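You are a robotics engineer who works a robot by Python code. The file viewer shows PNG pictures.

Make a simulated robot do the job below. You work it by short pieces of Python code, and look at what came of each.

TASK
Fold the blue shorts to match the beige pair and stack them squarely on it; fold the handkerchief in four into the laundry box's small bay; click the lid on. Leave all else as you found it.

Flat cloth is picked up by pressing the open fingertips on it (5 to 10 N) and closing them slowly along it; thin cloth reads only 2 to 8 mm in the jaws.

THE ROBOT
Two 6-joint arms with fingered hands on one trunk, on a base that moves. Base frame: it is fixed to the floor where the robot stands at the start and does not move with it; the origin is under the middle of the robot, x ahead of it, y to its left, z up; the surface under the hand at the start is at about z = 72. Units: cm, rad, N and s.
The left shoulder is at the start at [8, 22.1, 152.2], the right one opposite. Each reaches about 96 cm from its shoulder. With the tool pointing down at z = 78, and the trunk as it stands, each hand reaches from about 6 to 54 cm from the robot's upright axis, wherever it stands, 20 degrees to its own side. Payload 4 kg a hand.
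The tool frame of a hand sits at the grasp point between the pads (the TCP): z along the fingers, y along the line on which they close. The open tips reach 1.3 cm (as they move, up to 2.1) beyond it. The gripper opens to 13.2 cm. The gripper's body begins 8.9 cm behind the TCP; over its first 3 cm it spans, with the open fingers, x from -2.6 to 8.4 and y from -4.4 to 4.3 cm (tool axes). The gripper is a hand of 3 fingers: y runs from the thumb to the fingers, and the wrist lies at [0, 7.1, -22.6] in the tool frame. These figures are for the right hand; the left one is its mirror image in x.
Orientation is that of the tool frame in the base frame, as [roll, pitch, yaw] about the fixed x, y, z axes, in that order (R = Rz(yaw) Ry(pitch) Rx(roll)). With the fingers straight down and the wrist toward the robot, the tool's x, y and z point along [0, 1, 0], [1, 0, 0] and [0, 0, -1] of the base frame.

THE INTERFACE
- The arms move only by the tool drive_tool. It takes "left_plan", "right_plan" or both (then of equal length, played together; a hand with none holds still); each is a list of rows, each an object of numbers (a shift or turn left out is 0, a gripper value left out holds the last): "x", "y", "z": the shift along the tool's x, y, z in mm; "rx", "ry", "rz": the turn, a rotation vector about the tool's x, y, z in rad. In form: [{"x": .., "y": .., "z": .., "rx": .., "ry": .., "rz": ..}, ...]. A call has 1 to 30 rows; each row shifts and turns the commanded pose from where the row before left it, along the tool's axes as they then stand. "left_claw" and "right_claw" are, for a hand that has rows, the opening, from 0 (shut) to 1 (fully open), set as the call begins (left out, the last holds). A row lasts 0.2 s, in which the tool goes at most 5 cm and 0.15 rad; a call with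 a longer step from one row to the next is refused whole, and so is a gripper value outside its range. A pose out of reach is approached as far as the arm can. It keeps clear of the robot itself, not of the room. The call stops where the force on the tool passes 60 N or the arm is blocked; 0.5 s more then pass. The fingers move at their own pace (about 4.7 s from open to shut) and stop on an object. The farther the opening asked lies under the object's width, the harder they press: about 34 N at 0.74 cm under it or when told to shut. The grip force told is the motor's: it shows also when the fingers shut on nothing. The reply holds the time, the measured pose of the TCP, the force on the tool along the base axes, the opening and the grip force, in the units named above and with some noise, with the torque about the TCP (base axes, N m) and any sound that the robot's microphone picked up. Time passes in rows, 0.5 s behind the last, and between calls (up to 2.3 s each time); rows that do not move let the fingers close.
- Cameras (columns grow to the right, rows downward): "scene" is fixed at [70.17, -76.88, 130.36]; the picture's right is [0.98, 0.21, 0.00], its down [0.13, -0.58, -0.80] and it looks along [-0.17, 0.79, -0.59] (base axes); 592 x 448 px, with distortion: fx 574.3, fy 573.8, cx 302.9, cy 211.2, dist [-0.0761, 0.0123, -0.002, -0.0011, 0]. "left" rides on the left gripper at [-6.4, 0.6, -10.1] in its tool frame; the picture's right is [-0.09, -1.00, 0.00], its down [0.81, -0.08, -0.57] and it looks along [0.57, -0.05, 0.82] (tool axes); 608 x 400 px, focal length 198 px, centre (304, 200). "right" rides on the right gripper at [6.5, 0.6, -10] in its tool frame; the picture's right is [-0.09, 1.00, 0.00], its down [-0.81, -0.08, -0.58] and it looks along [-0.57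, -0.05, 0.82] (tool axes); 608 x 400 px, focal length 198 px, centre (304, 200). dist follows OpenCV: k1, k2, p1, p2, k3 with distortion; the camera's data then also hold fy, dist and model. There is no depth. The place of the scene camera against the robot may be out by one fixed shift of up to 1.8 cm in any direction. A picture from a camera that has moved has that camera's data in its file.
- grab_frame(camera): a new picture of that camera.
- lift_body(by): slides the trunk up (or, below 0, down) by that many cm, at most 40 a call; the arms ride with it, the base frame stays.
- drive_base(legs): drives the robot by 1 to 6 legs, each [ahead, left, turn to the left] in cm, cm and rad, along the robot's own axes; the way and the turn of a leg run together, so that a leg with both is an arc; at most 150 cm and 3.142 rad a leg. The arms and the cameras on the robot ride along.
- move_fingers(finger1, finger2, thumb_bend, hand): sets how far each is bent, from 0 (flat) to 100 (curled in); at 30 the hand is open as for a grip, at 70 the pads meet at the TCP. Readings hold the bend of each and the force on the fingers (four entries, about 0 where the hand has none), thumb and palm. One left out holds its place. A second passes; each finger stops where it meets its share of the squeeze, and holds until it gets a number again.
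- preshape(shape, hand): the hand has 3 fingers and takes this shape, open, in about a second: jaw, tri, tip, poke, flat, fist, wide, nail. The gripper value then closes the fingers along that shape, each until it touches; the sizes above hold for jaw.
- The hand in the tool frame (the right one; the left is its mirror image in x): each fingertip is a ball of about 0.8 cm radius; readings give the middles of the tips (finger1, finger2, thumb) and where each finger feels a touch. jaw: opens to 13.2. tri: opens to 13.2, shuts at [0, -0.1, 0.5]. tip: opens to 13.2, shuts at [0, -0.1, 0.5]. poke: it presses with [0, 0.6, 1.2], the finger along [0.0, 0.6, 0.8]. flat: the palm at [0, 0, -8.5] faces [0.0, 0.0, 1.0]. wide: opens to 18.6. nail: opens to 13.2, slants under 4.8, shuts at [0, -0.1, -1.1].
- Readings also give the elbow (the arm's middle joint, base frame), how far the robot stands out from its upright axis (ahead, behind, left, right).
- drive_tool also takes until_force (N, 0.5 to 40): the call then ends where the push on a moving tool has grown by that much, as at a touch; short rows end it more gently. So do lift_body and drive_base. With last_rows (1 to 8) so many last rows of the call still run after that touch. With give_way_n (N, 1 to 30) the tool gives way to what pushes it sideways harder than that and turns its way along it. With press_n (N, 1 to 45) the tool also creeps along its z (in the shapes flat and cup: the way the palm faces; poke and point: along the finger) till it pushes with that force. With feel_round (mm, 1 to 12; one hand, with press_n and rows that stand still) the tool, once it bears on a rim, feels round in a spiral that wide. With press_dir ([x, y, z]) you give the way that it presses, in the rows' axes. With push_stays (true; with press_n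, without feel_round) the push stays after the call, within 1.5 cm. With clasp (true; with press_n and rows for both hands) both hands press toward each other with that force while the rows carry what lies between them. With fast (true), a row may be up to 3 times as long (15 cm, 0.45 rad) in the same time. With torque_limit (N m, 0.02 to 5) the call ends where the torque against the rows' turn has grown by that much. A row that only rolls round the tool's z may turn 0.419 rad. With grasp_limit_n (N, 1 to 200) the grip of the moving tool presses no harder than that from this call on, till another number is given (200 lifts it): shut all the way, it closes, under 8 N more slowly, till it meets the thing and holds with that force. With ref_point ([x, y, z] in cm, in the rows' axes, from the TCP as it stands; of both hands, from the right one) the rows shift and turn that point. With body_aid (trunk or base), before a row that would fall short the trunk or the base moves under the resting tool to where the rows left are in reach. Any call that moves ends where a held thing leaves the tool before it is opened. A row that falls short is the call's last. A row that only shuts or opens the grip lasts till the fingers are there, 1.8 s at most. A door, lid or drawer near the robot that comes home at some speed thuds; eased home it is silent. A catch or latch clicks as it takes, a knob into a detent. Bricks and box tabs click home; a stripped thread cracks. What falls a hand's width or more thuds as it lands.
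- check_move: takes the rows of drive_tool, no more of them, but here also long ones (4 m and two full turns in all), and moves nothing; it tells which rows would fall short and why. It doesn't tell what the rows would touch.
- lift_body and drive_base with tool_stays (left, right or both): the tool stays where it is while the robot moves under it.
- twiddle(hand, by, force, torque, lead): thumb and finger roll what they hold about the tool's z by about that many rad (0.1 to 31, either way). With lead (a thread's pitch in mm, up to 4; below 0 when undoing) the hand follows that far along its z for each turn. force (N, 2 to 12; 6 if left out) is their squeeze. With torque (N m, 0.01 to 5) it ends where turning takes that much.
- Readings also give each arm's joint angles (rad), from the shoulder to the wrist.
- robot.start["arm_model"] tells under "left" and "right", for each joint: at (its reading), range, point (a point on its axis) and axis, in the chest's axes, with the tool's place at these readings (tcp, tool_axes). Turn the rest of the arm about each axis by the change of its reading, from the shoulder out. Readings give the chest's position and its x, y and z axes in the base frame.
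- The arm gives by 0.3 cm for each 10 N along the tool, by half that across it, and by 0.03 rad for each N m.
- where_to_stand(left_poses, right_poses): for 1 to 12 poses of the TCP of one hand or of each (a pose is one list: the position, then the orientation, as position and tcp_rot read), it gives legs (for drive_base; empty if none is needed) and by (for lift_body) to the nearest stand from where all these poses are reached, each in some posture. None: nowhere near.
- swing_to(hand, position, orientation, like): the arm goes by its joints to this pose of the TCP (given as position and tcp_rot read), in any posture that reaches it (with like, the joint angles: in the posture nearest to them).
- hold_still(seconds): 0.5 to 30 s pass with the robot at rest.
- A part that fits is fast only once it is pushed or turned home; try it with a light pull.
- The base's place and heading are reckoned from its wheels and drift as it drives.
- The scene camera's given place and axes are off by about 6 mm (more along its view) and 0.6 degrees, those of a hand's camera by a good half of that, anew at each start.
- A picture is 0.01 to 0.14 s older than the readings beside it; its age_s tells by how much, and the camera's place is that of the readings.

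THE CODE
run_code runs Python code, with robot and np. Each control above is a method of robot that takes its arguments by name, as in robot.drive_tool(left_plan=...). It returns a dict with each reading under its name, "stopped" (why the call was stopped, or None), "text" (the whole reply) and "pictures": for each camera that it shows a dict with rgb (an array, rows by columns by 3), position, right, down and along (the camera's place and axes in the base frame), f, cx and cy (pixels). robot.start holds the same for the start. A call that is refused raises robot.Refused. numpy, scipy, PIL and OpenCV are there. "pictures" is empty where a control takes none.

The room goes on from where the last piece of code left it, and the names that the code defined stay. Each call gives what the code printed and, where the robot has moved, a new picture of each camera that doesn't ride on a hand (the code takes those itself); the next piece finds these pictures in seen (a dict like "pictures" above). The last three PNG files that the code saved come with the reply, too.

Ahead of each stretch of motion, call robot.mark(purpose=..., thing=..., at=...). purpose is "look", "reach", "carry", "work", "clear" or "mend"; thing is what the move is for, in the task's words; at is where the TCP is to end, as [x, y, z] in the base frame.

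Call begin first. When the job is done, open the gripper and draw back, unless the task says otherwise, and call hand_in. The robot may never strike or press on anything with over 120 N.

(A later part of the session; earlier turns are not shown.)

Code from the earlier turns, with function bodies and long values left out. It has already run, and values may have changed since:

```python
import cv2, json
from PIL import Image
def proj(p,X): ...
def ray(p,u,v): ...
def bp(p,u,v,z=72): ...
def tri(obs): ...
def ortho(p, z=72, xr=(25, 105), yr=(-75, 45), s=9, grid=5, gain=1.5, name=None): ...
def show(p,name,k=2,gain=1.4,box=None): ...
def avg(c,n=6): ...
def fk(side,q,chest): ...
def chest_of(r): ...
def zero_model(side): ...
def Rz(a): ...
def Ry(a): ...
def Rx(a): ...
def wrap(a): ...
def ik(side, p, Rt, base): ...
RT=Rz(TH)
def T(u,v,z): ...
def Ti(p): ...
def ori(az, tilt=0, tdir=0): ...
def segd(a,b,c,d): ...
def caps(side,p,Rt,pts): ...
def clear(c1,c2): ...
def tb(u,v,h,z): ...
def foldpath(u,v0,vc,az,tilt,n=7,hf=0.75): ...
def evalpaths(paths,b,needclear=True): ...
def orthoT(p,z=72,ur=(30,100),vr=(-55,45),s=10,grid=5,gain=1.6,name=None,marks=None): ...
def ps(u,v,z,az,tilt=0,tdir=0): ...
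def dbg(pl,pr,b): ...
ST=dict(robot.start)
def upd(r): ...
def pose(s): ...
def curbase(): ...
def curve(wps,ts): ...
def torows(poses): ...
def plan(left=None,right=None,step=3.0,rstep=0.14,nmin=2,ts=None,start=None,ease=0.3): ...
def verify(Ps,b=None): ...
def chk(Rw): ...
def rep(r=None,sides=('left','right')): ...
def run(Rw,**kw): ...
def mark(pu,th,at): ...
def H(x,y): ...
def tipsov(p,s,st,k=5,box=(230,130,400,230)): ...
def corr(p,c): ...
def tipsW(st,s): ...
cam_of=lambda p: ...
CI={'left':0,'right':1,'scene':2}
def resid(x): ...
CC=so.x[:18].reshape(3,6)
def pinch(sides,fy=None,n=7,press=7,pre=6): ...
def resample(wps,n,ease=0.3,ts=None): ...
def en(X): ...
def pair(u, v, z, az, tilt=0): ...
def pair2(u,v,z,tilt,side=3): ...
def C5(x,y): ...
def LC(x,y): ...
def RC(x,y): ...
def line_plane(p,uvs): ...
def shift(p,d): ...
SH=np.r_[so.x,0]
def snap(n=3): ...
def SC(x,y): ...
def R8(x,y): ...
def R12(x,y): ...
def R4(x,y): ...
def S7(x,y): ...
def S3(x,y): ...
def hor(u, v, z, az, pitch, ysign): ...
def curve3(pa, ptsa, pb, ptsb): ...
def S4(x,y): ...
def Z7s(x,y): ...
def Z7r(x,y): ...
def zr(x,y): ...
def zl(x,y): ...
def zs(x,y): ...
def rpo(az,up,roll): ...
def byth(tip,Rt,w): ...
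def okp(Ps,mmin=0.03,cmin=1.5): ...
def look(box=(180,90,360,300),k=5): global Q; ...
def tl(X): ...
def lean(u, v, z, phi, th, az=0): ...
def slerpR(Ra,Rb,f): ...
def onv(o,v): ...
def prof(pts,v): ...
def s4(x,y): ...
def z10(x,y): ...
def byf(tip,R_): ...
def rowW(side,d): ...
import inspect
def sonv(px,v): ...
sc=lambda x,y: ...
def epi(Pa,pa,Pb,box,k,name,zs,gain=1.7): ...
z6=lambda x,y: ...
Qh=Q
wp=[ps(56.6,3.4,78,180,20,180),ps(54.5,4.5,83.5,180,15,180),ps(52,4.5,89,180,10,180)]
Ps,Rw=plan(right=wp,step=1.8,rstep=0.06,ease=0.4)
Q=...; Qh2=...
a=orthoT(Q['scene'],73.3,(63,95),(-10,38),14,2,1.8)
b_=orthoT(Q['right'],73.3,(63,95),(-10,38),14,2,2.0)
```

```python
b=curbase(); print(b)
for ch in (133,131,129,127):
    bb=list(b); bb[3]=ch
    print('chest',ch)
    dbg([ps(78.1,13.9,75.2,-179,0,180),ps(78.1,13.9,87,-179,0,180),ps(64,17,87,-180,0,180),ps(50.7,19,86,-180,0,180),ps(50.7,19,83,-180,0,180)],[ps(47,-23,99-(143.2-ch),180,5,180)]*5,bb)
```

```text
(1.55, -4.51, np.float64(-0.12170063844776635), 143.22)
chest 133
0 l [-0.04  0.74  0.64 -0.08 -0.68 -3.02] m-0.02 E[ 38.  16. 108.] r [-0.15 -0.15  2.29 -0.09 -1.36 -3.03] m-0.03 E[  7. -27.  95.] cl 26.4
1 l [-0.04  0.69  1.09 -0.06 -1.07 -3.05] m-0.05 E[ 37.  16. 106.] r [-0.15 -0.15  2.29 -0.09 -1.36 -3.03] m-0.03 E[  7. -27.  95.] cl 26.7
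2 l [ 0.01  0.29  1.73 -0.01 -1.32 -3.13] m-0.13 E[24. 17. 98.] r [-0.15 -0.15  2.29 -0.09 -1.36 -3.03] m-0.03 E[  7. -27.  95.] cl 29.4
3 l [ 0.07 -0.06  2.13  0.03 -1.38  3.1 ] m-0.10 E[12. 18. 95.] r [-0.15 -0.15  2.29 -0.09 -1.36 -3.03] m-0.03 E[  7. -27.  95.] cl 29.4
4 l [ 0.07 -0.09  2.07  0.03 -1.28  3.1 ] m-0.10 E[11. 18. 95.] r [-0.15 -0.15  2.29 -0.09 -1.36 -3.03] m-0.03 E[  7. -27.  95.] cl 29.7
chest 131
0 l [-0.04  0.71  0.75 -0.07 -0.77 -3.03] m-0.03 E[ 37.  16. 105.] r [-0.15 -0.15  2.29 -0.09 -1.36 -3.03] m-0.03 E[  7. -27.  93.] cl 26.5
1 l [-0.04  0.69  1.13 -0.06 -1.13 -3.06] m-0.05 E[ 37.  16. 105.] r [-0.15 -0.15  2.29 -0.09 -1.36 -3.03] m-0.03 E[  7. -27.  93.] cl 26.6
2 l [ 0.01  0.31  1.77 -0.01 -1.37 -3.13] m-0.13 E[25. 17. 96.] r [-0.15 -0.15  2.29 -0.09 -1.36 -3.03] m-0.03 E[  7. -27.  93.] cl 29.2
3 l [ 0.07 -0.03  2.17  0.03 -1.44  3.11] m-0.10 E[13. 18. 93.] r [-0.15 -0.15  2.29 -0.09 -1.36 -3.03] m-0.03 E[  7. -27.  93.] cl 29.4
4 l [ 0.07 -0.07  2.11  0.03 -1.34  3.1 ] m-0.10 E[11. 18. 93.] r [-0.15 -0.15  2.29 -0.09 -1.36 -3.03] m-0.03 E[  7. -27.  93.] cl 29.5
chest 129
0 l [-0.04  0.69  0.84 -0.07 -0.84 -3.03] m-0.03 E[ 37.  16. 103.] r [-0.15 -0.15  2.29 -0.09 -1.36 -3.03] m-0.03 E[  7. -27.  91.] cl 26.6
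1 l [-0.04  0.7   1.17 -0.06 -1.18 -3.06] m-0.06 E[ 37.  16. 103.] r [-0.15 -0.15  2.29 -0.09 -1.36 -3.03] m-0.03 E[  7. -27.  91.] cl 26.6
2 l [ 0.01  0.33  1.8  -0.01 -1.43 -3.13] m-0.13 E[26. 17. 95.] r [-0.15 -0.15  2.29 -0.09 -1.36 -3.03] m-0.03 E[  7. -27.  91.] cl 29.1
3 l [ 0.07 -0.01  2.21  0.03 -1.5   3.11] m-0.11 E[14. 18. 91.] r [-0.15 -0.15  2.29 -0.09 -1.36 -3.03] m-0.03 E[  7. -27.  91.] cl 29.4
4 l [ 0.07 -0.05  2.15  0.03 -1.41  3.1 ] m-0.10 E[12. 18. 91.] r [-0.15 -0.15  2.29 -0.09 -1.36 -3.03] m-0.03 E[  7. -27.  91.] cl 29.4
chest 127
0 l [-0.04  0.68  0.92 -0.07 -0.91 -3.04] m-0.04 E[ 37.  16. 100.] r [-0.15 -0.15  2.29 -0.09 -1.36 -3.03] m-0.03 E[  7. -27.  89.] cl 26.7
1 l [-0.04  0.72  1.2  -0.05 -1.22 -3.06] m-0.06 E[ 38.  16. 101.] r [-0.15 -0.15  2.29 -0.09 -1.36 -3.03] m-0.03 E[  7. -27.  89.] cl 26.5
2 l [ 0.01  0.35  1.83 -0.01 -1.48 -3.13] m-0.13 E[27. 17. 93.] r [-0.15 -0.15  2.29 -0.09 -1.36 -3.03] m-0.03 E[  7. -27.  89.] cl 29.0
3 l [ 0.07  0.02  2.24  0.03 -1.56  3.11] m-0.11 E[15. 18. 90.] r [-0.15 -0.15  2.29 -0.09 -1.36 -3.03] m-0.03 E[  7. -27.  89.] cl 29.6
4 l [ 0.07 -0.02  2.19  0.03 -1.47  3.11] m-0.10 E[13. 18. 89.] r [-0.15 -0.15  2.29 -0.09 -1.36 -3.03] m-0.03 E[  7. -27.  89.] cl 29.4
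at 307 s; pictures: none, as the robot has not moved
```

```python
for ch in (131,):
  bb=list(b); bb[3]=ch
  for th,td in ((10,90),(15,90),(10,-90),(15,-90)):
    print('chest',ch,th,td)
    dbg([ps(78.1,13.9,75.2,-179,th,td),ps(78.1,13.9,87,-179,th,td),ps(64,17,87,-180,th,td),ps(50.7,19,86,-180,th,td),ps(50.7,19,83,-180,th,td)],[ps(47,-16,99-(143.2-ch),165,5,180)]*5,bb)
print(robot.start['arm_model']['left']['range'])
```

```text
chest 131 10 90
0 l [ 0.03  0.71  0.75  0.18 -0.76  3.14] m-0.13 E[ 37.  18. 105.] r [-0.43 -0.08  2.22 -0.44 -1.48 -2.58] m0.34 E[ 10. -26.  93.] cl 19.5
1 l [ 0.03  0.69  1.13  0.14 -1.12 -3.08] m-0.08 E[ 37.  18. 105.] r [-0.43 -0.08  2.22 -0.44 -1.48 -2.58] m0.34 E[ 10. -26.  93.] cl 19.6
2 l [ 0.1   0.3   1.76  0.18 -1.37 -3.12] m-0.12 E[25. 19. 96.] r [-0.43 -0.08  2.22 -0.44 -1.48 -2.58] m0.34 E[ 10. -26.  93.] cl 23.0
3 l [ 0.18 -0.03  2.15  0.24 -1.44  3.1 ] m-0.10 E[13. 18. 93.] r [-0.43 -0.08  2.22 -0.44 -1.48 -2.58] m0.34 E[ 10. -26.  93.] cl 24.5
4 l [ 0.18 -0.06  2.09  0.24 -1.35  3.08] m-0.08 E[12. 18. 93.] r [-0.43 -0.08  2.22 -0.44 -1.48 -2.58] m0.34 E[ 10. -26.  93.] cl 24.6
chest 131 15 90
0 l [ 0.06  0.71  0.72  0.31 -0.75  3.07] m-0.07 E[ 38.  18. 105.] r [-0.43 -0.08  2.22 -0.44 -1.48 -2.58] m0.34 E[ 10. -26.  93.] cl 20.3
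1 l [ 0.06  0.69  1.12  0.24 -1.11 -3.09] m-0.09 E[ 37.  18. 104.] r [-0.43 -0.08  2.22 -0.44 -1.48 -2.58] m0.34 E[ 10. -26.  93.] cl 20.4
2 l [ 0.14  0.31  1.74  0.28 -1.36 -3.12] m-0.12 E[25. 19. 96.] r [-0.43 -0.08  2.22 -0.44 -1.48 -2.58] m0.34 E[ 10. -26.  93.] cl 24.1
3 l [ 0.24 -0.02  2.13  0.34 -1.45  3.1 ] m-0.10 E[13. 18. 93.] r [-0.43 -0.08  2.22 -0.44 -1.48 -2.58] m0.34 E[ 10. -26.  93.] cl 26.0
4 l [ 0.24 -0.06  2.07  0.34 -1.36  3.07] m-0.06 E[12. 18. 93.] r [-0.43 -0.08  2.22 -0.44 -1.48 -2.58] m0.34 E[ 10. -26.  93.] cl 26.4
chest 131 10 -90
0 l [-0.1   0.73  0.7  -0.33 -0.77 -2.9 ] m0.10 E[ 38.  14. 106.] r [-0.43 -0.08  2.22 -0.44 -1.48 -2.58] m0.34 E[ 10. -26.  93.] cl 15.9
1 l [-0.1   0.7   1.1  -0.25 -1.13 -3.03] m-0.03 E[ 37.  14. 105.] r [-0.43 -0.08  2.22 -0.44 -1.48 -2.58] m0.34 E[ 10. -26.  93.] cl 16.1
2 l [-0.07  0.31  1.75 -0.2  -1.37 -3.14] m-0.14 E[25. 16. 96.] r [-0.43 -0.08  2.22 -0.44 -1.48 -2.58] m0.34 E[ 10. -26.  93.] cl 18.0
3 l [-0.05 -0.04  2.16 -0.18 -1.43  3.11] m-0.11 E[13. 17. 93.] r [-0.43 -0.08  2.22 -0.44 -1.48 -2.58] m0.34 E[ 10. -26.  93.] cl 16.8
4 l [-0.05 -0.07  2.1  -0.19 -1.34  3.13] m-0.13 E[11. 17. 93.] r [-0.43 -0.08  2.22 -0.44 -1.48 -2.58] m0.34 E[ 10. -26.  93.] cl 16.9
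chest 131 15 -90
0 l [-0.13  0.76  0.65 -0.46 -0.77 -2.84] m0.17 E[ 38.  13. 106.] r [-0.43 -0.08  2.22 -0.44 -1.48 -2.58] m0.34 E[ 10. -26.  93.] cl 14.9
1 l [-0.13  0.71  1.07 -0.35 -1.12 -3.02] m-0.02 E[ 37.  13. 105.] r [-0.43 -0.08  2.22 -0.44 -1.48 -2.58] m0.34 E[ 10. -26.  93.] cl 15.2
2 l [-0.11  0.31  1.74 -0.29 -1.36  3.14] m-0.14 E[25. 16. 96.] r [-0.43 -0.08  2.22 -0.44 -1.48 -2.58] m0.34 E[ 10. -26.  93.] cl 16.7
3 l [-0.11 -0.04  2.15 -0.29 -1.43  3.12] m-0.11 E[13. 17. 93.] r [-0.43 -0.08  2.22 -0.44 -1.48 -2.58] m0.34 E[ 10. -26.  93.] cl 14.9
4 l [-0.11 -0.07  2.09 -0.29 -1.34 -3.14] m-0.14 E[11. 17. 93.] r [-0.43 -0.08  2.22 -0.44 -1.48 -2.58] m0.34 E[ 10. -26.  93.] cl 15.1
[[-1.8675, 1.8675], [-1.15192, 2.16421], [0.0, 0.0], [0.03491, 2.56563], [-2.86234, 2.86234], [-2.00713, 2.00713], [-3.00197, 3.00197]]
at 307 s; pictures: none, as the robot has not moved
```

```python
print({k:v for k,v in ST.items() if 'stand' in k or 'out' in k or 'base' in k})
for sv,dth,ch in ((-18,0,131),(-22,0,130),(-14,-15,137),(-16,-15,136),(-12,-25,141)):
    bb=list(b); d=T(0,sv,0); bb[0]+=d[0]; bb[1]+=d[1]; bb[2]+=np.radians(dth); bb[3]=ch
    print(sv,dth,ch)
    dbg([ps(78.1,13.9,75.2,181,0,180),ps(78.1,13.9,87,181,0,180),ps(64,17,87,180,0,180),ps(50.7,19,86,180,0,180),ps(50.7,19,83,180,0,180)],[],bb)
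show(Q['right'],'r.png',2,2.5)
```

```text
{'stands out': [56.0, 29.0, 41.0, 32.0], "left joints allow a turn about the tool's z of": [2.443, -3.316], "right joints allow a turn about the tool's z of": [1.396, -0.524]}
-18 0 131
0 l [ 0.25  0.8   0.59  0.21 -0.71  2.82] m0.18 E[ 39.   6. 108.] 
1 l [ 0.25  0.75  1.03  0.15 -1.1   2.91] m0.09 E[ 38.   6. 106.] 
2 l [ 0.38  0.38  1.65  0.23 -1.37  2.82] m0.19 E[27.  6. 98.] 
3 l [ 0.55  0.1   2.02  0.33 -1.49  2.7 ] m0.31 E[17.  3. 94.] 
4 l [ 0.55  0.07  1.96  0.33 -1.41  2.67] m0.33 E[16.  3. 94.] 
-22 0 130
0 l [ 0.31  0.85  0.52  0.27 -0.71  2.72] m0.16 E[ 40.   4. 108.] 
1 l [ 0.31  0.79  0.99  0.2  -1.1   2.84] m0.16 E[ 38.   4. 106.] 
2 l [ 0.45  0.43  1.6   0.28 -1.39  2.75] m0.25 E[28.  4. 98.] 
3 l [ 0.63  0.16  1.97  0.38 -1.53  2.63] m0.37 E[18.  1. 94.] 
4 l [ 0.63  0.13  1.91  0.38 -1.45  2.6 ] m0.40 E[17.  1. 93.] 
-14 -15 137
0 l [ 0.52  0.59  0.78  0.21 -0.7   2.81] m0.19 E[ 39.   6. 108.] 
1 l [ 0.52  0.54  1.21  0.16 -1.07  2.9 ] m0.10 E[ 38.   6. 107.] 
2 l [ 0.66  0.2   1.73  0.25 -1.28  2.78] m0.23 E[ 26.   5. 101.] 
3 l [ 0.86 -0.09  2.04  0.37 -1.35  2.6 ] m0.41 E[16.  1. 99.] 
4 l [ 0.86 -0.11  1.97  0.38 -1.27  2.56] m0.44 E[15.  1. 99.] 
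-16 -15 136
0 l [ 0.55  0.6   0.8   0.24 -0.73  2.77] m0.23 E[ 39.   5. 107.] 
1 l [ 0.55  0.56  1.21  0.18 -1.1   2.87] m0.13 E[ 38.   5. 106.] 
2 l [ 0.7   0.22  1.73  0.27 -1.31  2.74] m0.26 E[ 27.   4. 100.] 
3 l [ 0.91 -0.06  2.04  0.39 -1.4   2.56] m0.44 E[17. -0. 98.] 
4 l [ 0.91 -0.08  1.97  0.4  -1.31  2.53] m0.47 E[16. -1. 98.] 
-12 -25 141
0 l [ 0.72  0.53  0.77  0.26 -0.63  2.74] m0.26 E[ 40.   6. 111.] 
1 l [ 0.72  0.45  1.25  0.18 -1.02  2.86] m0.14 E[ 38.   5. 109.] 
2 l [ 0.88  0.11  1.73  0.28 -1.2   2.71] m0.29 E[ 26.   3. 104.] 
3 l [ 1.11 -0.17  2.    0.42 -1.27  2.48] m0.52 E[ 17.  -2. 103.] 
4 l [ 1.11 -0.18  1.92  0.43 -1.19  2.44] m0.56 E[ 16.  -2. 103.]
at 307 s; pictures: r.png
```

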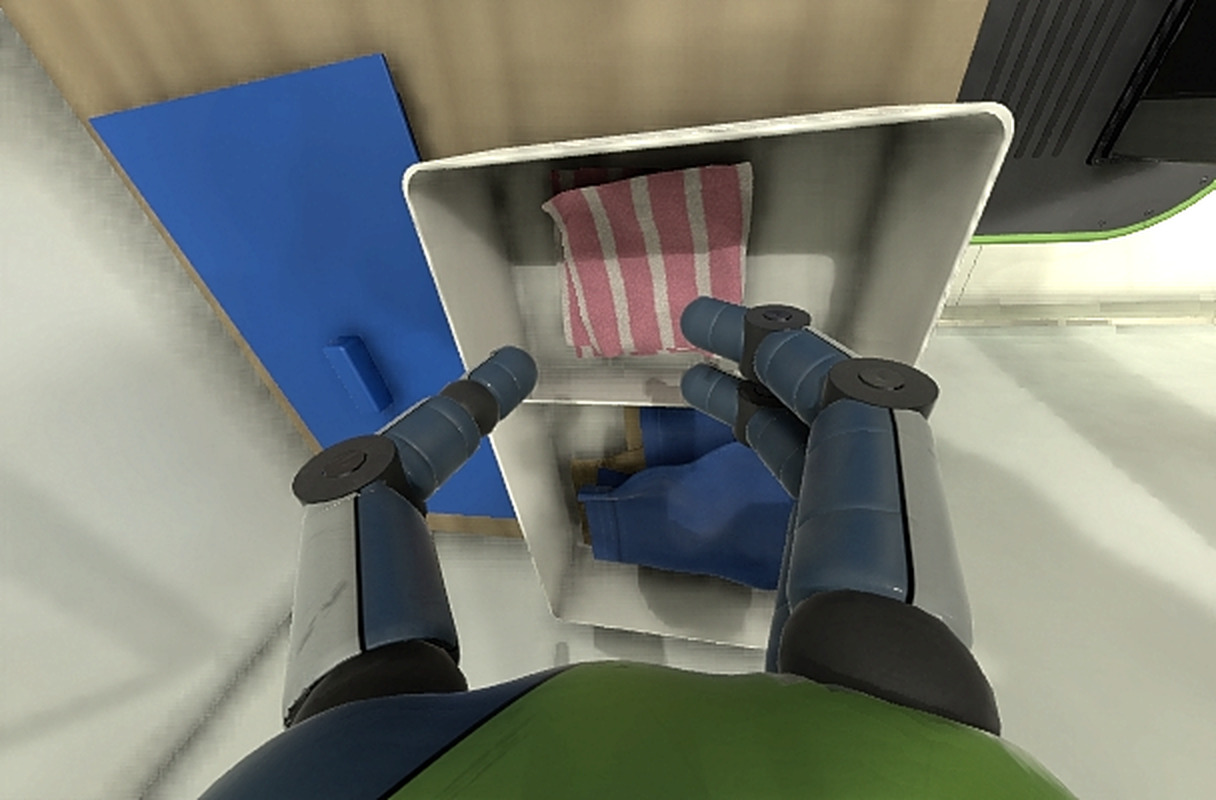

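```python
mark('reach','lid',T(56.5,10,93.9))
r=upd(robot.drive_base(legs=[[1.0,-20,0]])); rep(r)
Q=snap(6); Qd=Q
show(Q['left'],'l.png',2,1.5); show(Q['right'],'r.png',2,1.6)
b=curbase()
wl=[ps(60,11,94,35,42,180),ps(66,12.5,93,90,28,185),ps(72,13.5,92,140,12,190),ps(77,13.9,92,181,2,180)]
dbg(wl,[pose('right')]*4,b)
```

```text
t 309.2 stopped: None []
left [56.27 10.72 93.88] w 2.73 g 0.1 F [-0.7, -0.4, -1.0] tips [[58.1, 9.6, 95.2], [58.1, 11.9, 95.2], [55.1, 10.7, 92.0]] q [0.382, -0.031, 0.0, 1.972, 0.052, -1.812, -0.339]
right [ 52.29 -14.89  88.97] w 4.7 g 0.1 F [1.1, 0.5, -0.5] tips [[49.3, -16.0, 87.9], [49.3, -13.6, 87.9], [55.5, -14.9, 89.2]] q [-0.803, 0.168, 0.0, 1.604, -0.635, -1.148, -2.281]
base [  2.4 -24.  143.2] -1.1
0 l [ 0.43  0.13  1.78  0.42 -1.93  0.2 ] m0.08 E[ 19.   2. 107.] r [-0.8   0.17  1.6  -0.63 -1.14 -2.28] m0.72 E[ 17. -39. 107.] cl 12.8
1 l [ 0.45  0.31  1.49  0.79 -1.66  1.1 ] m0.34 E[ 24.   4. 109.] r [-0.8   0.17  1.6  -0.63 -1.14 -2.28] m0.72 E[ 17. -39. 107.] cl 13.2
2 l [ 0.38  0.48  1.24  0.68 -1.2   1.95] m0.81 E[ 30.   5. 112.] r [-0.8   0.17  1.6  -0.63 -1.14 -2.28] m0.72 E[ 17. -39. 107.] cl 10.8
3 l [ 0.28  0.67  0.95  0.21 -0.91  2.83] m0.17 E[ 36.   5. 116.] r [-0.8   0.17  1.6  -0.63 -1.14 -2.28] m0.72 E[ 17. -39. 107.] cl 9.0
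at 309 s; pictures: scene, l.png, r.png
```

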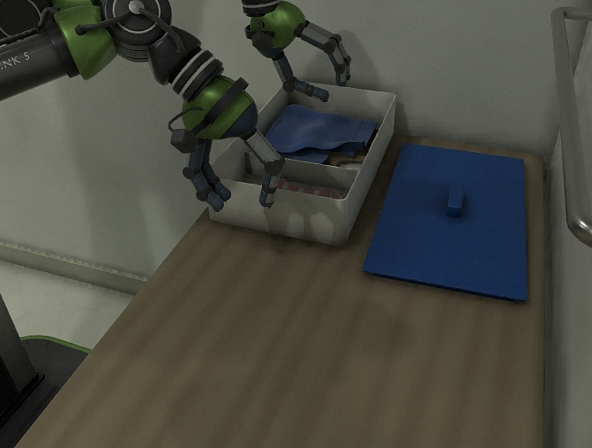

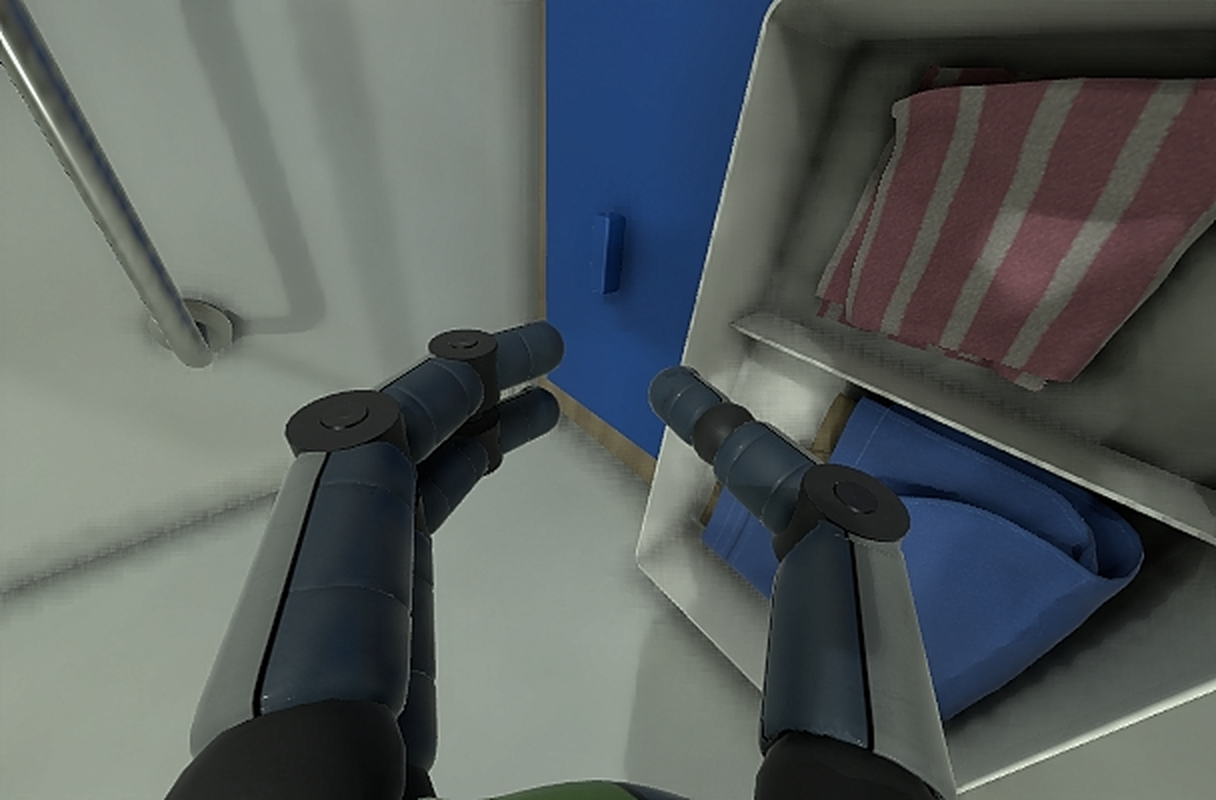

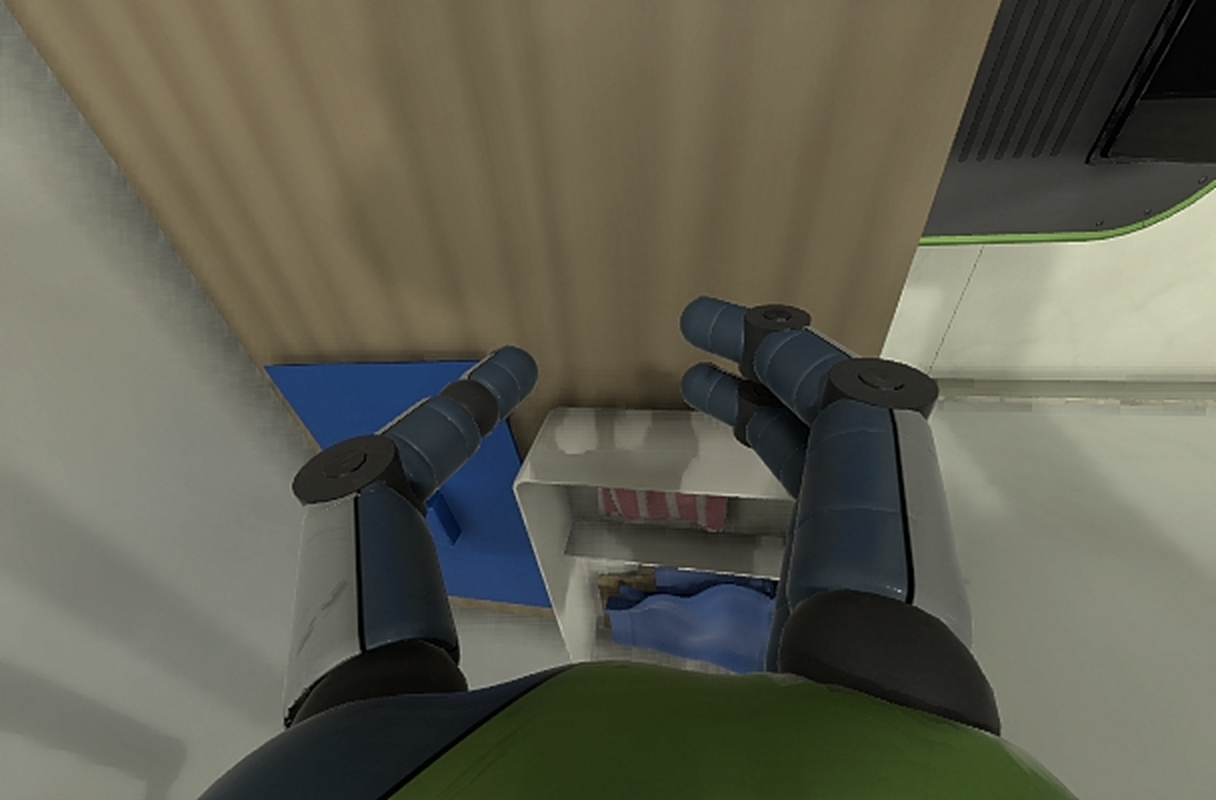

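```python
wl=[ps(60,11.3,94,35,42,180),ps(66,12.5,93.5,90,28,185),ps(72.5,13.5,93.2,140,12,190),ps(78,13.9,93,181,0,180)]
wr=[ps(52,-15.6,91,179,10,180),ps(51.5,-16.6,93.5,178,10,180),ps(51,-17.6,96,177,10,180),ps(50.5,-18.5,98,176,10,180)]
Ps,Rw=plan(left=wl,right=wr,step=3,rstep=0.14,ease=0.2); verify(Ps); chk(Rw)
if okp(Ps):
    mark('reach','lid',T(78,13.9,80))
    r=run(Rw,left_claw=0.42); rep(r)
    Ql1=snap(6)
    show(Ql1['left'],'l1.png',2,1.6)
    if not r['stopped']:
        r=upd(robot.lift_body(by=-13)); rep(r)
        Q=snap(8); Ql2=Q
        show(Q['left'],'l.png',2,1.6); show(Q['scene'],'s.png',2,1.4)
```

```text
rows 25 margin {'left': (0.08, 5, [0.44, 0.13, 0.0, 1.79, 0.41, -1.93, 0.17]), 'right': (0.59, 25, [-0.77, 0.14, 0.0, 1.91, -0.6, -1.4, -2.41])} clear 10.5
every row is in reach
left fingertips at the last pose, as now bent (base frame): [[76.9, 7.5, 92.6], [76.6, 5.1, 92.6], [81.1, 5.9, 92.7]]
right fingertips at the last pose, as now bent (base frame): [[45.3, -24.1, 96.9], [45.7, -21.8, 97.0], [51.6, -24.0, 98.1]]
t 315.5 stopped: None []
left [77.99 13.85 93.07] w 5.5 g 0.1 F [0.1, -0.3, -0.3] tips [[74.5, 15.0, 92.5], [74.4, 12.6, 92.6], [81.6, 13.9, 92.7]] q [0.276, 0.723, 0.0, 0.906, 0.188, -0.949, 2.845]
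right [ 50.5  -18.55  98.01] w 4.7 g 0.1 F [0.8, 0.4, 0.1] tips [[47.4, -19.5, 97.0], [47.6, -17.1, 97.0], [53.7, -18.8, 98.2]] q [-0.778, 0.134, 0.0, 1.922, -0.599, -1.403, -2.41]
base [  2.6 -24.  143.2] -1.1
t 317.7 stopped: None []
left [77.96 13.86 80.1 ] w 5.5 g 0.1 F [0.6, -0.5, -0.1] tips [[74.4, 15.0, 79.6], [74.4, 12.6, 79.6], [81.5, 14.0, 79.7]] q [0.278, 0.724, 0.0, 0.904, 0.19, -0.948, 2.843]
right [ 50.46 -18.6   85.02] w 4.7 g 0.0 F [1.5, 0.7, 0.7] tips [[47.4, -19.5, 84.0], [47.6, -17.1, 84.0], [53.7, -18.8, 85.2]] q [-0.778, 0.133, 0.0, 1.92, -0.599, -1.401, -2.41]
base [  2.5 -24.  130.3] -1.1
at 318 s; pictures: scene, l1.png, l.png, s.png
```

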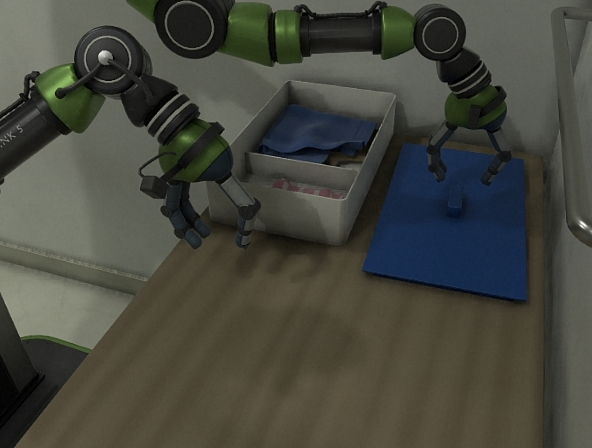

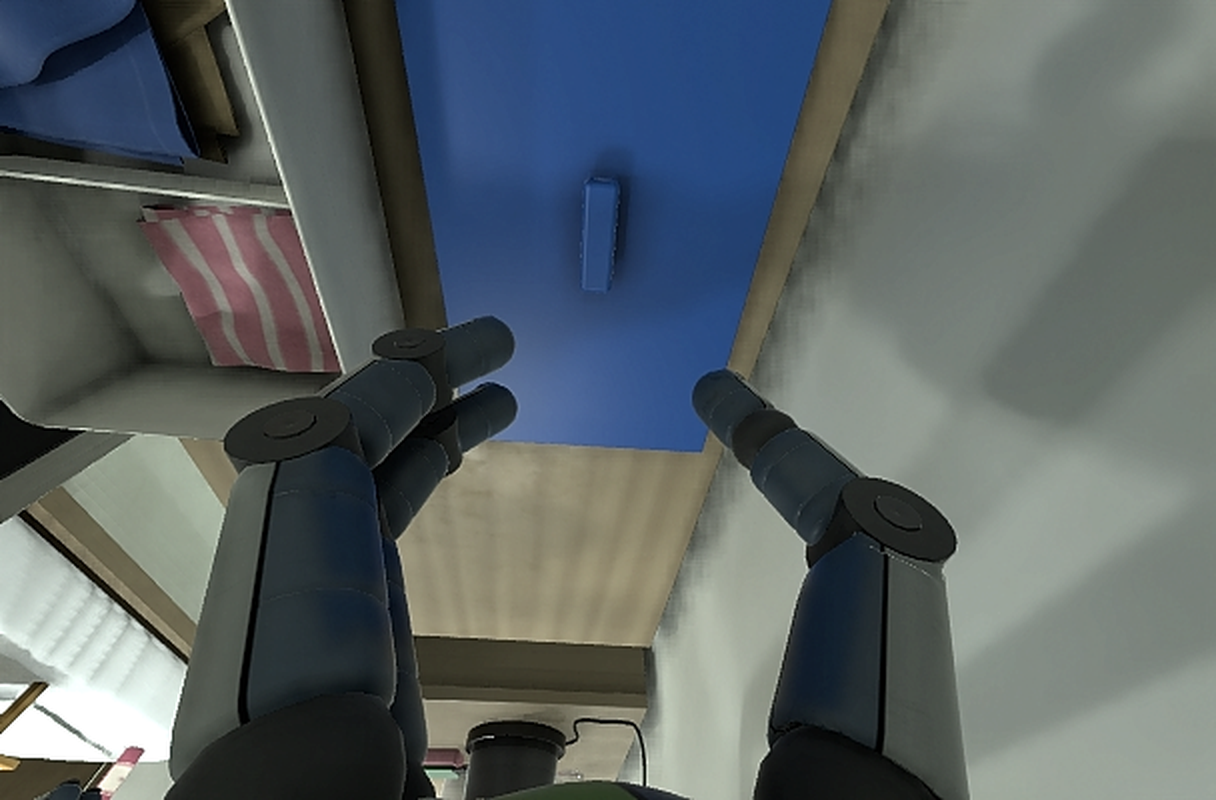

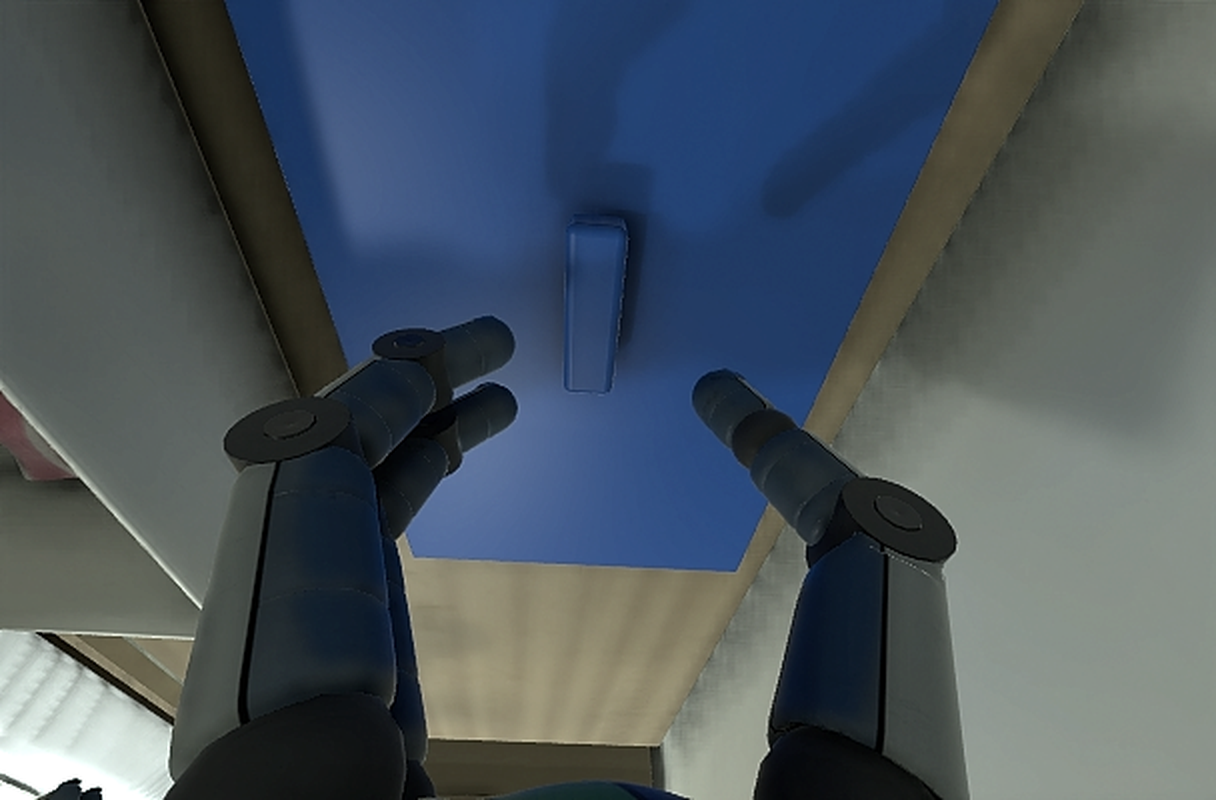

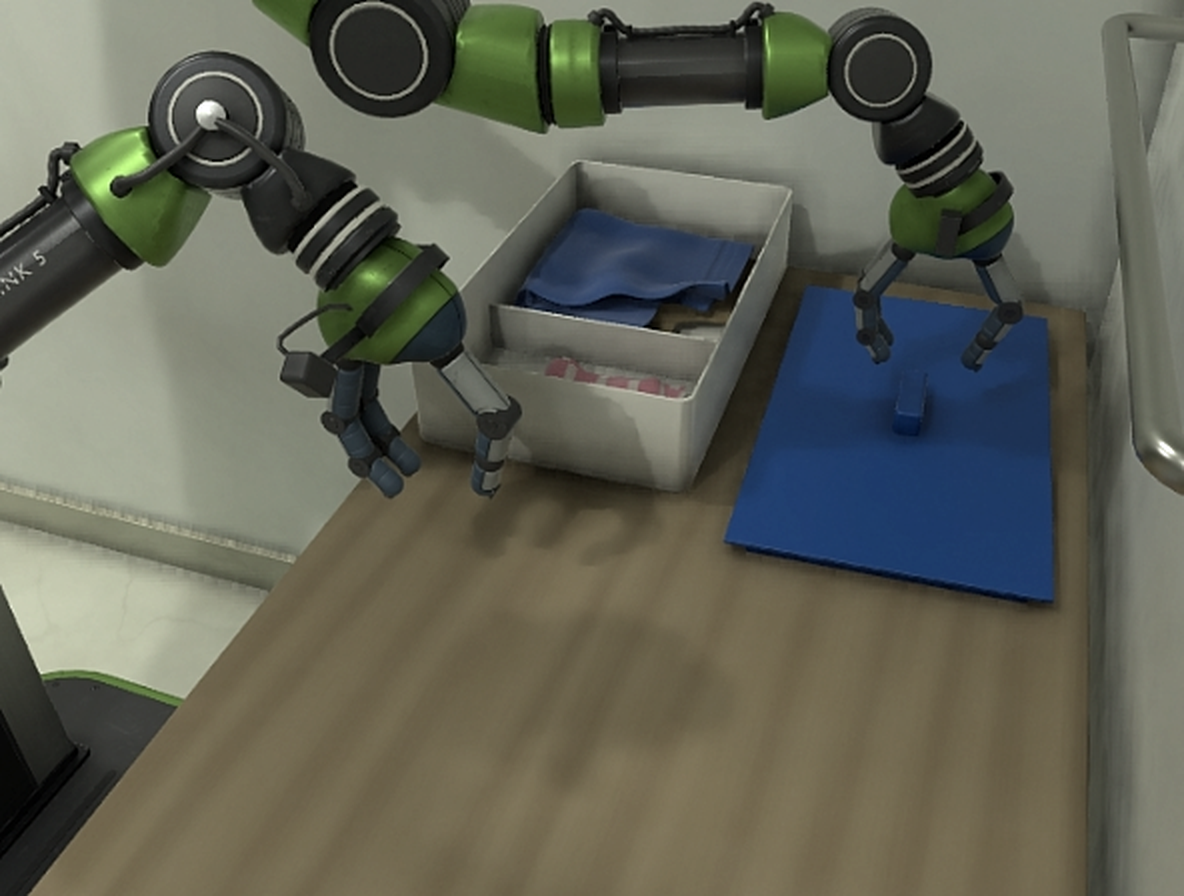

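```python
ims=[orthoT(p,73.3,(63,95),(-10,38),14,2,1.8) for p in (Ql1['left'],Ql2['left'],Qd['left'],Ql2['scene'])]
Image.fromarray(np.vstack([np.hstack(ims[:2]),np.hstack(ims[2:])])).save('o3.png')
ims=[orthoT(p,81.3,(35,67),(-5,43),14,2,1.6) for p in (Ql1['left'],Ql2['left'],Qd['left'],Ql2['scene'],Ql1['right'],Ql2['right'])]
Image.fromarray(np.vstack([np.hstack(ims[:2]),np.hstack(ims[2:4]),np.hstack(ims[4:])])).save('o2.png')
show(Ql2['scene'],'s.png',7,2.2,(355,250,535,310))
```

```text
at 318 s; pictures: o3.png, o2.png, s.png
```

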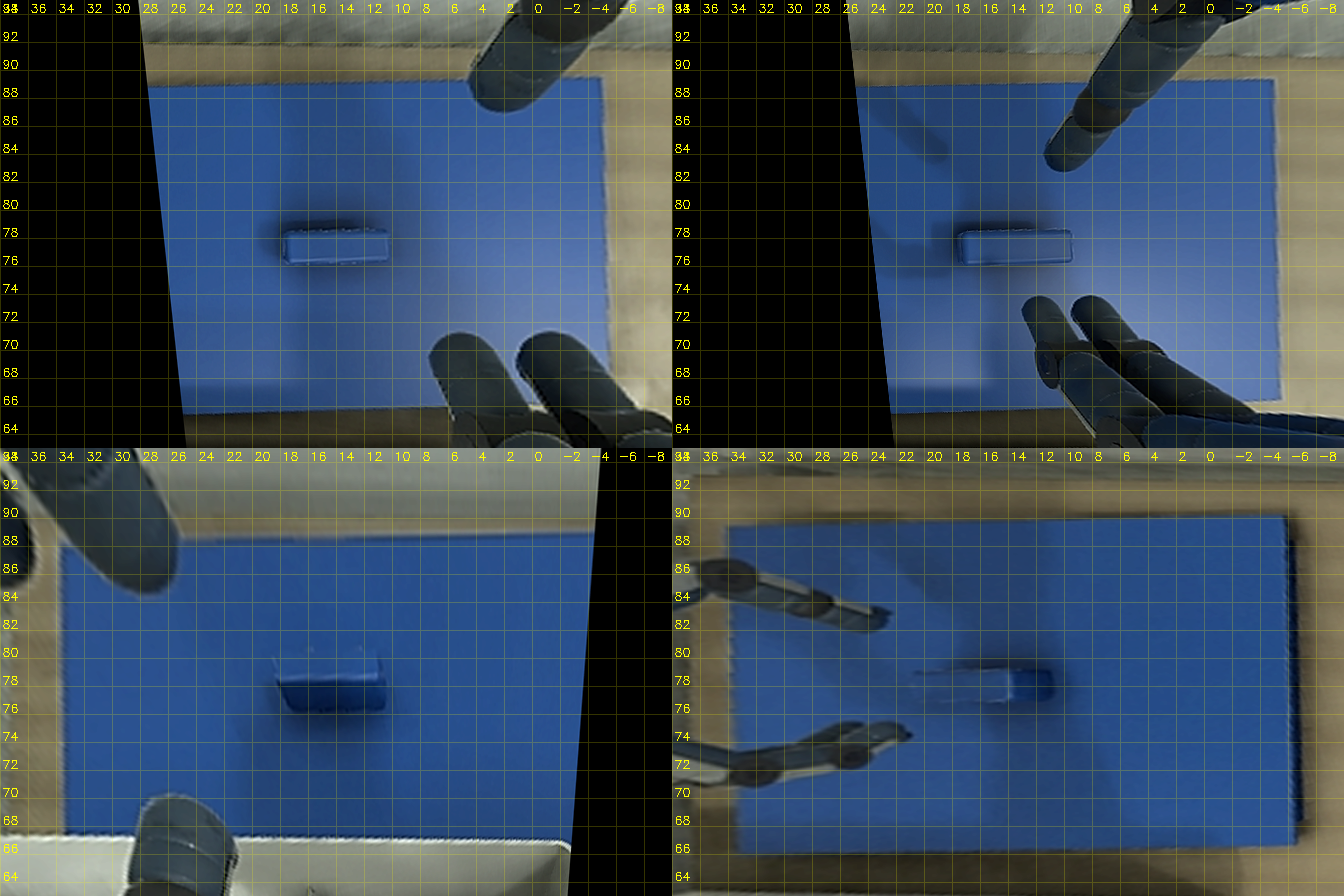

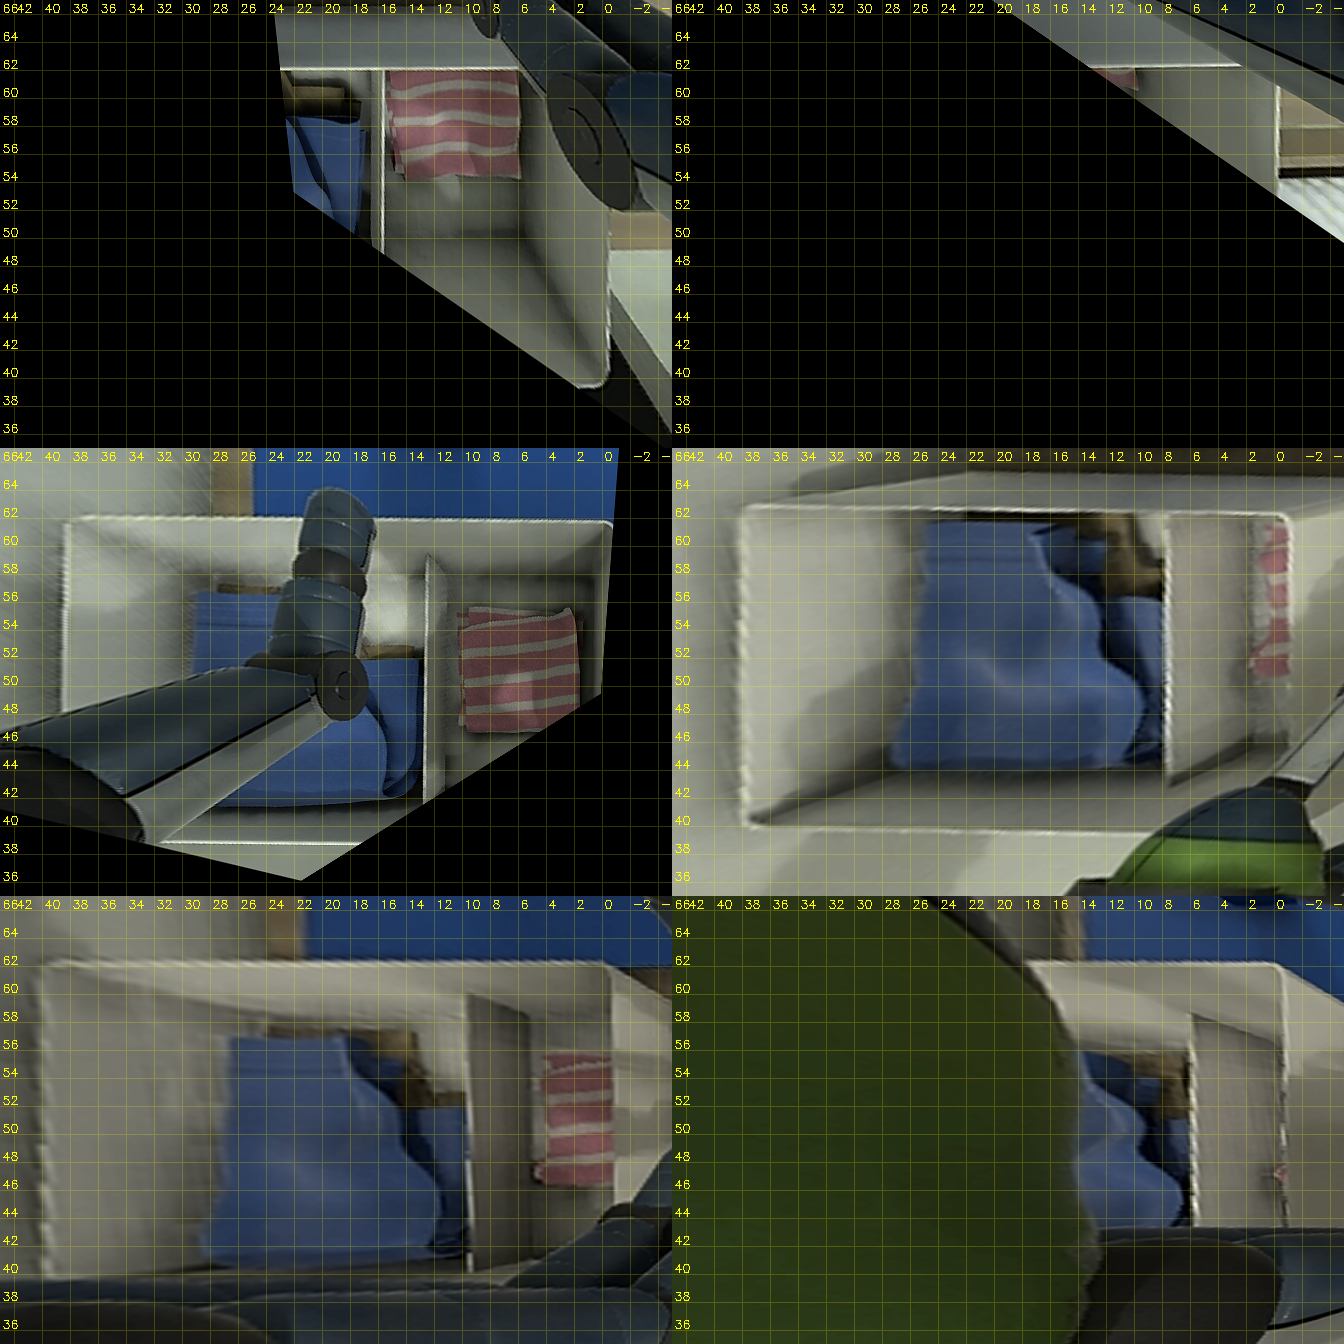

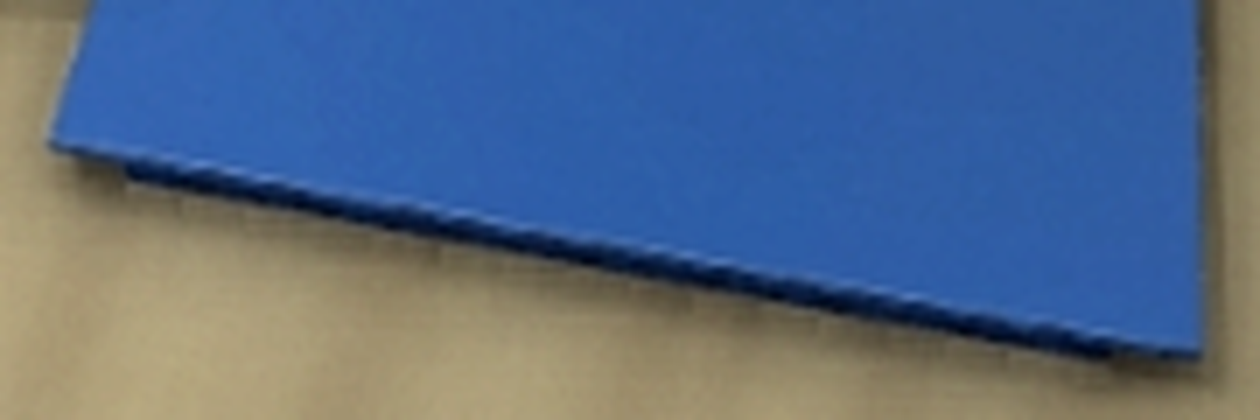

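```python
from scipy.ndimage import map_coordinates
from scipy.optimize import least_squares
def rect_pt(m,e,t):
    cu,cv,yaw,a,bb,z=m; c,s=np.cos(np.radians(yaw)),np.sin(np.radians(yaw))
    t=np.asarray(t,float)
    if e in 'FN': x=np.full_like(t,a if e=='F' else -a); y=t
    else: y=np.full_like(t,bb if e=='L' else -bb); x=t
    P=np.stack([cu+c*x-s*y,cv+s*x+c*y,np.full_like(t,z)],-1); return P@RT.T
def edge_pts(p,m,e,rng,typ,w=4,dt=0.5):
    c0=m[1] if e in 'FN' else m[0]
    t=np.arange(min(rng)-c0,max(rng)-c0,dt); X=proj(p,rect_pt(m,e,t)); X2=proj(p,rect_pt(m,e,t+0.1))
    im=p['rgb'].astype(float); out=[]
    ch=(im[...,2]-im[...,0]) if typ=='blue' else im.mean(2)
    s=np.arange(-w,w+.01,0.25)
    for x,x2 in zip(X,X2):
        d=(x2-x)/np.linalg.norm(x2-x); n=np.array([-d[1],d[0]])
        if not(3<x[0]<im.shape[1]-4 and 3<x[1]<im.shape[0]-4): continue
        pr=np.mean([map_coordinates(ch,[x[1]+s*n[1]+k*d[1],x[0]+s*n[0]+k*d[0]],order=3,mode='nearest') for k in(-1,0,1)],0)
        if typ=='blue':
            g=np.abs(np.gradient(pr)); g=np.clip(g-0.4*g.max(),0,None); o=(g*s).sum()/g.sum()
            if abs(pr[0]-pr[-1])<12: continue
        else:
            i=np.argmax(pr)
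            if i<3 or i>len(s)-4: continue
            base=max(pr[max(0,i-10):i].min(),pr[i+1:i+11].min()); g=np.clip(pr-base-0.3*(pr[i]-base),0,None); g[np.abs(s-s[i])>2.5]=0
            if pr[i]-base<3: continue
            o=(g*s).sum()/g.sum()
        out.append(x+o*n)
    return np.array(out)
lid0=np.array([77.5,14.5,1.3,11.7,19.8,73.3]); box0=np.array([50.45,19.25,-0.3,11.55,19.55,81.3])
off=lambda m,d:m+np.array([d[0],d[1],0,0,0,0])
VIEWS=[('left',0,Ql1['left'],(0,0),[('lid','F',(26,6)),('lid','N',(24,7)),('lid','R',(72,87)),('box','F',(22,7)),('box','R',(41,51))]),
('left',0,Ql2['left'],(0,0),[('lid','F',(24,11)),('lid','F',(1,-4)),('lid','N',(21,9)),('lid','R',(67,88)),('box','F',(12,3.5)),('box','R',(55,60))]),
('left',0,Qd['left'],(-0.1,0),[('lid','F',(24,-3)),('lid','L',(68,86)),('box','F',(36,23)),('box','F',(15,2)),('box','L',(49,60)),('box','N',(30,19))]),
('scene',0,Qh2['scene'],(0.6,-0.5),[('lid','F',(32,-4)),('lid','N',(32,-5)),('lid','L',(67,88)),('box','F',(36,2)),('box','N',(36,2)),('box','L',(43,61)),('box','R',(41,61))]),
('right',1,Qh2['right'],(0.3,-0.3),[('lid','F',(24,-4)),('lid','R',(68,89)),('box','F',(36,18)),('box','F',(8,2)),('box','N',(6,1.5)),('box','L',(45,60))]),
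('right',1,Qh['right'],(0.3,-0.3),[('lid','F',(20,-4)),('lid','R',(68,85)),('box','F',(11,2)),('box','F',(36,24)),('box','N',(11,2))]),
('right',0,Ql1['right'],(0,0.1),[('box','F',(36,3)),('box','L',(42,60)),('box','R',(46,60))]),
('right',0,Ql2['right'],(0,0.1),[('box','F',(16,2)),('box','R',(45,60))])]
OBS=[]; tiles=[]
for vi,(c,old,p,d,es) in enumerate(VIEWS):
    im=cv2.resize(np.clip(p['rgb']*1.5,0,255).astype(np.uint8),(608*2,400*2) if c!='scene' else (592*2,448*2),interpolation=cv2.INTER_CUBIC)
    for o,e,rg in es:
        pts=edge_pts(p,off(lid0 if o=='lid' else box0,d),e,rg,'blue' if o=='lid' else 'ridge',w=5)
        if len(pts)>2: OBS.append((vi,o,e,pts))
        for x in pts: cv2.circle(im,(int(x[0]*2+1),int(x[1]*2+1)),2,(255,0,0),-1)
    tiles.append(cv2.resize(im,(760,500)))
Image.fromarray(np.vstack([np.hstack(tiles[i:i+2]) for i in (0,2,4)])).save('e.png')
def camfix(vi,x):
    c,old,p,_,_=VIEWS[vi]; q=corr(p,x[12+6*CI[c]:18+6*CI[c]])
    if old:
        Rr_=Rz(np.radians(x[32])); o=T(2,-4,0); q['position']=o+Rr_@(q['position']-o)+T(x[30],x[31],0)
        for k in('right','down','along'): q[k]=Rr_@q[k]
    return q
def lres(q,m,e,pts):
    A,B=rect_pt(m,e,[-10,10]); n=np.cross(A-q['position'],B-q['position']); n/=np.linalg.norm(n)
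    return np.array([ray(q,*x)@n*q['f'] for x in pts])
def res(x,det=False):
    r=[]; qs=[camfix(i,x) for i in range(len(VIEWS))]
    for vi,o,e,pts in OBS:
        z=lres(qs[vi],x[:6] if o=='lid' else x[6:12],e,pts[np.linspace(0,len(pts)-1,min(len(pts),12)).astype(int)])
        if det: print(vi,o,e,len(pts),'%.2f %.2f'%(np.median(z),z.std()))
        r.append(z/0.6)
    r.append(x[12:24]/np.tile([.2,.2,.25,.3,.3,.3],2)); r.append(x[24:30]/[1,1,1,.5,.5,.5]); r.append(x[30:33]/[1,1,.6])
    return np.concatenate(r)
x0=np.r_[lid0,box0,np.zeros(21)]
sol=least_squares(res,x0,loss='soft_l1'); XF=sol.x; res(XF,True)
np.set_printoptions(suppress=True)
print('lid',XF[:6].round(2),'box',XF[6:12].round(2)); print(XF[12:30].reshape(3,6).round(2),XF[30:].round(2))
cov=np.linalg.inv(sol.jac.T@sol.jac); print(np.sqrt(np.diag(cov))[:12].round(2)); print('diff',(XF[6:12]-XF[:6]).round(2))
```

```text
0 lid F 40 -0.02 0.03
0 lid N 34 -0.11 0.09
0 lid R 30 0.01 0.11
0 box F 30 -0.01 0.13
0 box R 19 0.00 0.19
1 lid F 26 0.03 0.04
1 lid F 10 -0.07 0.02
1 lid N 22 0.18 0.09
1 lid R 42 -0.00 0.14
1 box F 16 0.01 0.08
1 box R 10 -0.04 0.06
2 lid F 54 0.03 0.12
2 lid L 36 0.13 0.11
2 box F 26 -0.02 0.05
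2 box F 26 0.05 0.08
2 box L 22 -0.12 0.07
2 box N 22 -0.11 0.08
3 lid F 72 0.02 0.05
3 lid N 74 -0.12 0.07
3 lid L 42 -0.12 0.09
3 box F 68 0.21 0.17
3 box N 31 -0.01 1.26
3 box L 28 0.17 0.22
3 box R 40 -0.01 0.17
4 lid F 56 -0.33 0.05
4 lid R 42 -0.15 0.14
4 box F 26 -0.31 0.26
4 box F 12 -0.27 0.04
4 box N 8 0.02 0.30
4 box L 30 0.04 0.26
5 lid F 47 0.37 0.08
5 lid R 34 0.13 0.05
5 box F 18 0.15 0.05
5 box F 9 0.26 0.08
5 box N 17 0.26 0.46
6 box F 66 0.01 0.15
6 box L 34 -0.05 0.14
6 box R 20 0.19 0.21
7 box F 28 -0.06 0.05
7 box R 30 -0.10 0.64
lid [77.23 14.22  1.62 11.71 19.9  73.44] box [50.27 18.7  -0.03 11.6  19.87 81.4 ]
[[-0.02  0.12 -0.12 -0.36 -0.19 -0.4 ]
 [ 0.06  0.12 -0.04  0.37  0.12  0.21]
 [ 0.51  0.77  0.57  0.66 -0.64 -0.08]] [-0.27  0.12  0.09]
[0.08 0.05 0.2  0.03 0.09 0.17 0.08 0.13 0.19 0.02 0.08 0.17]
diff [-26.96   4.48  -1.65  -0.1   -0.03   7.96]
at 318 s; pictures: e.png
```

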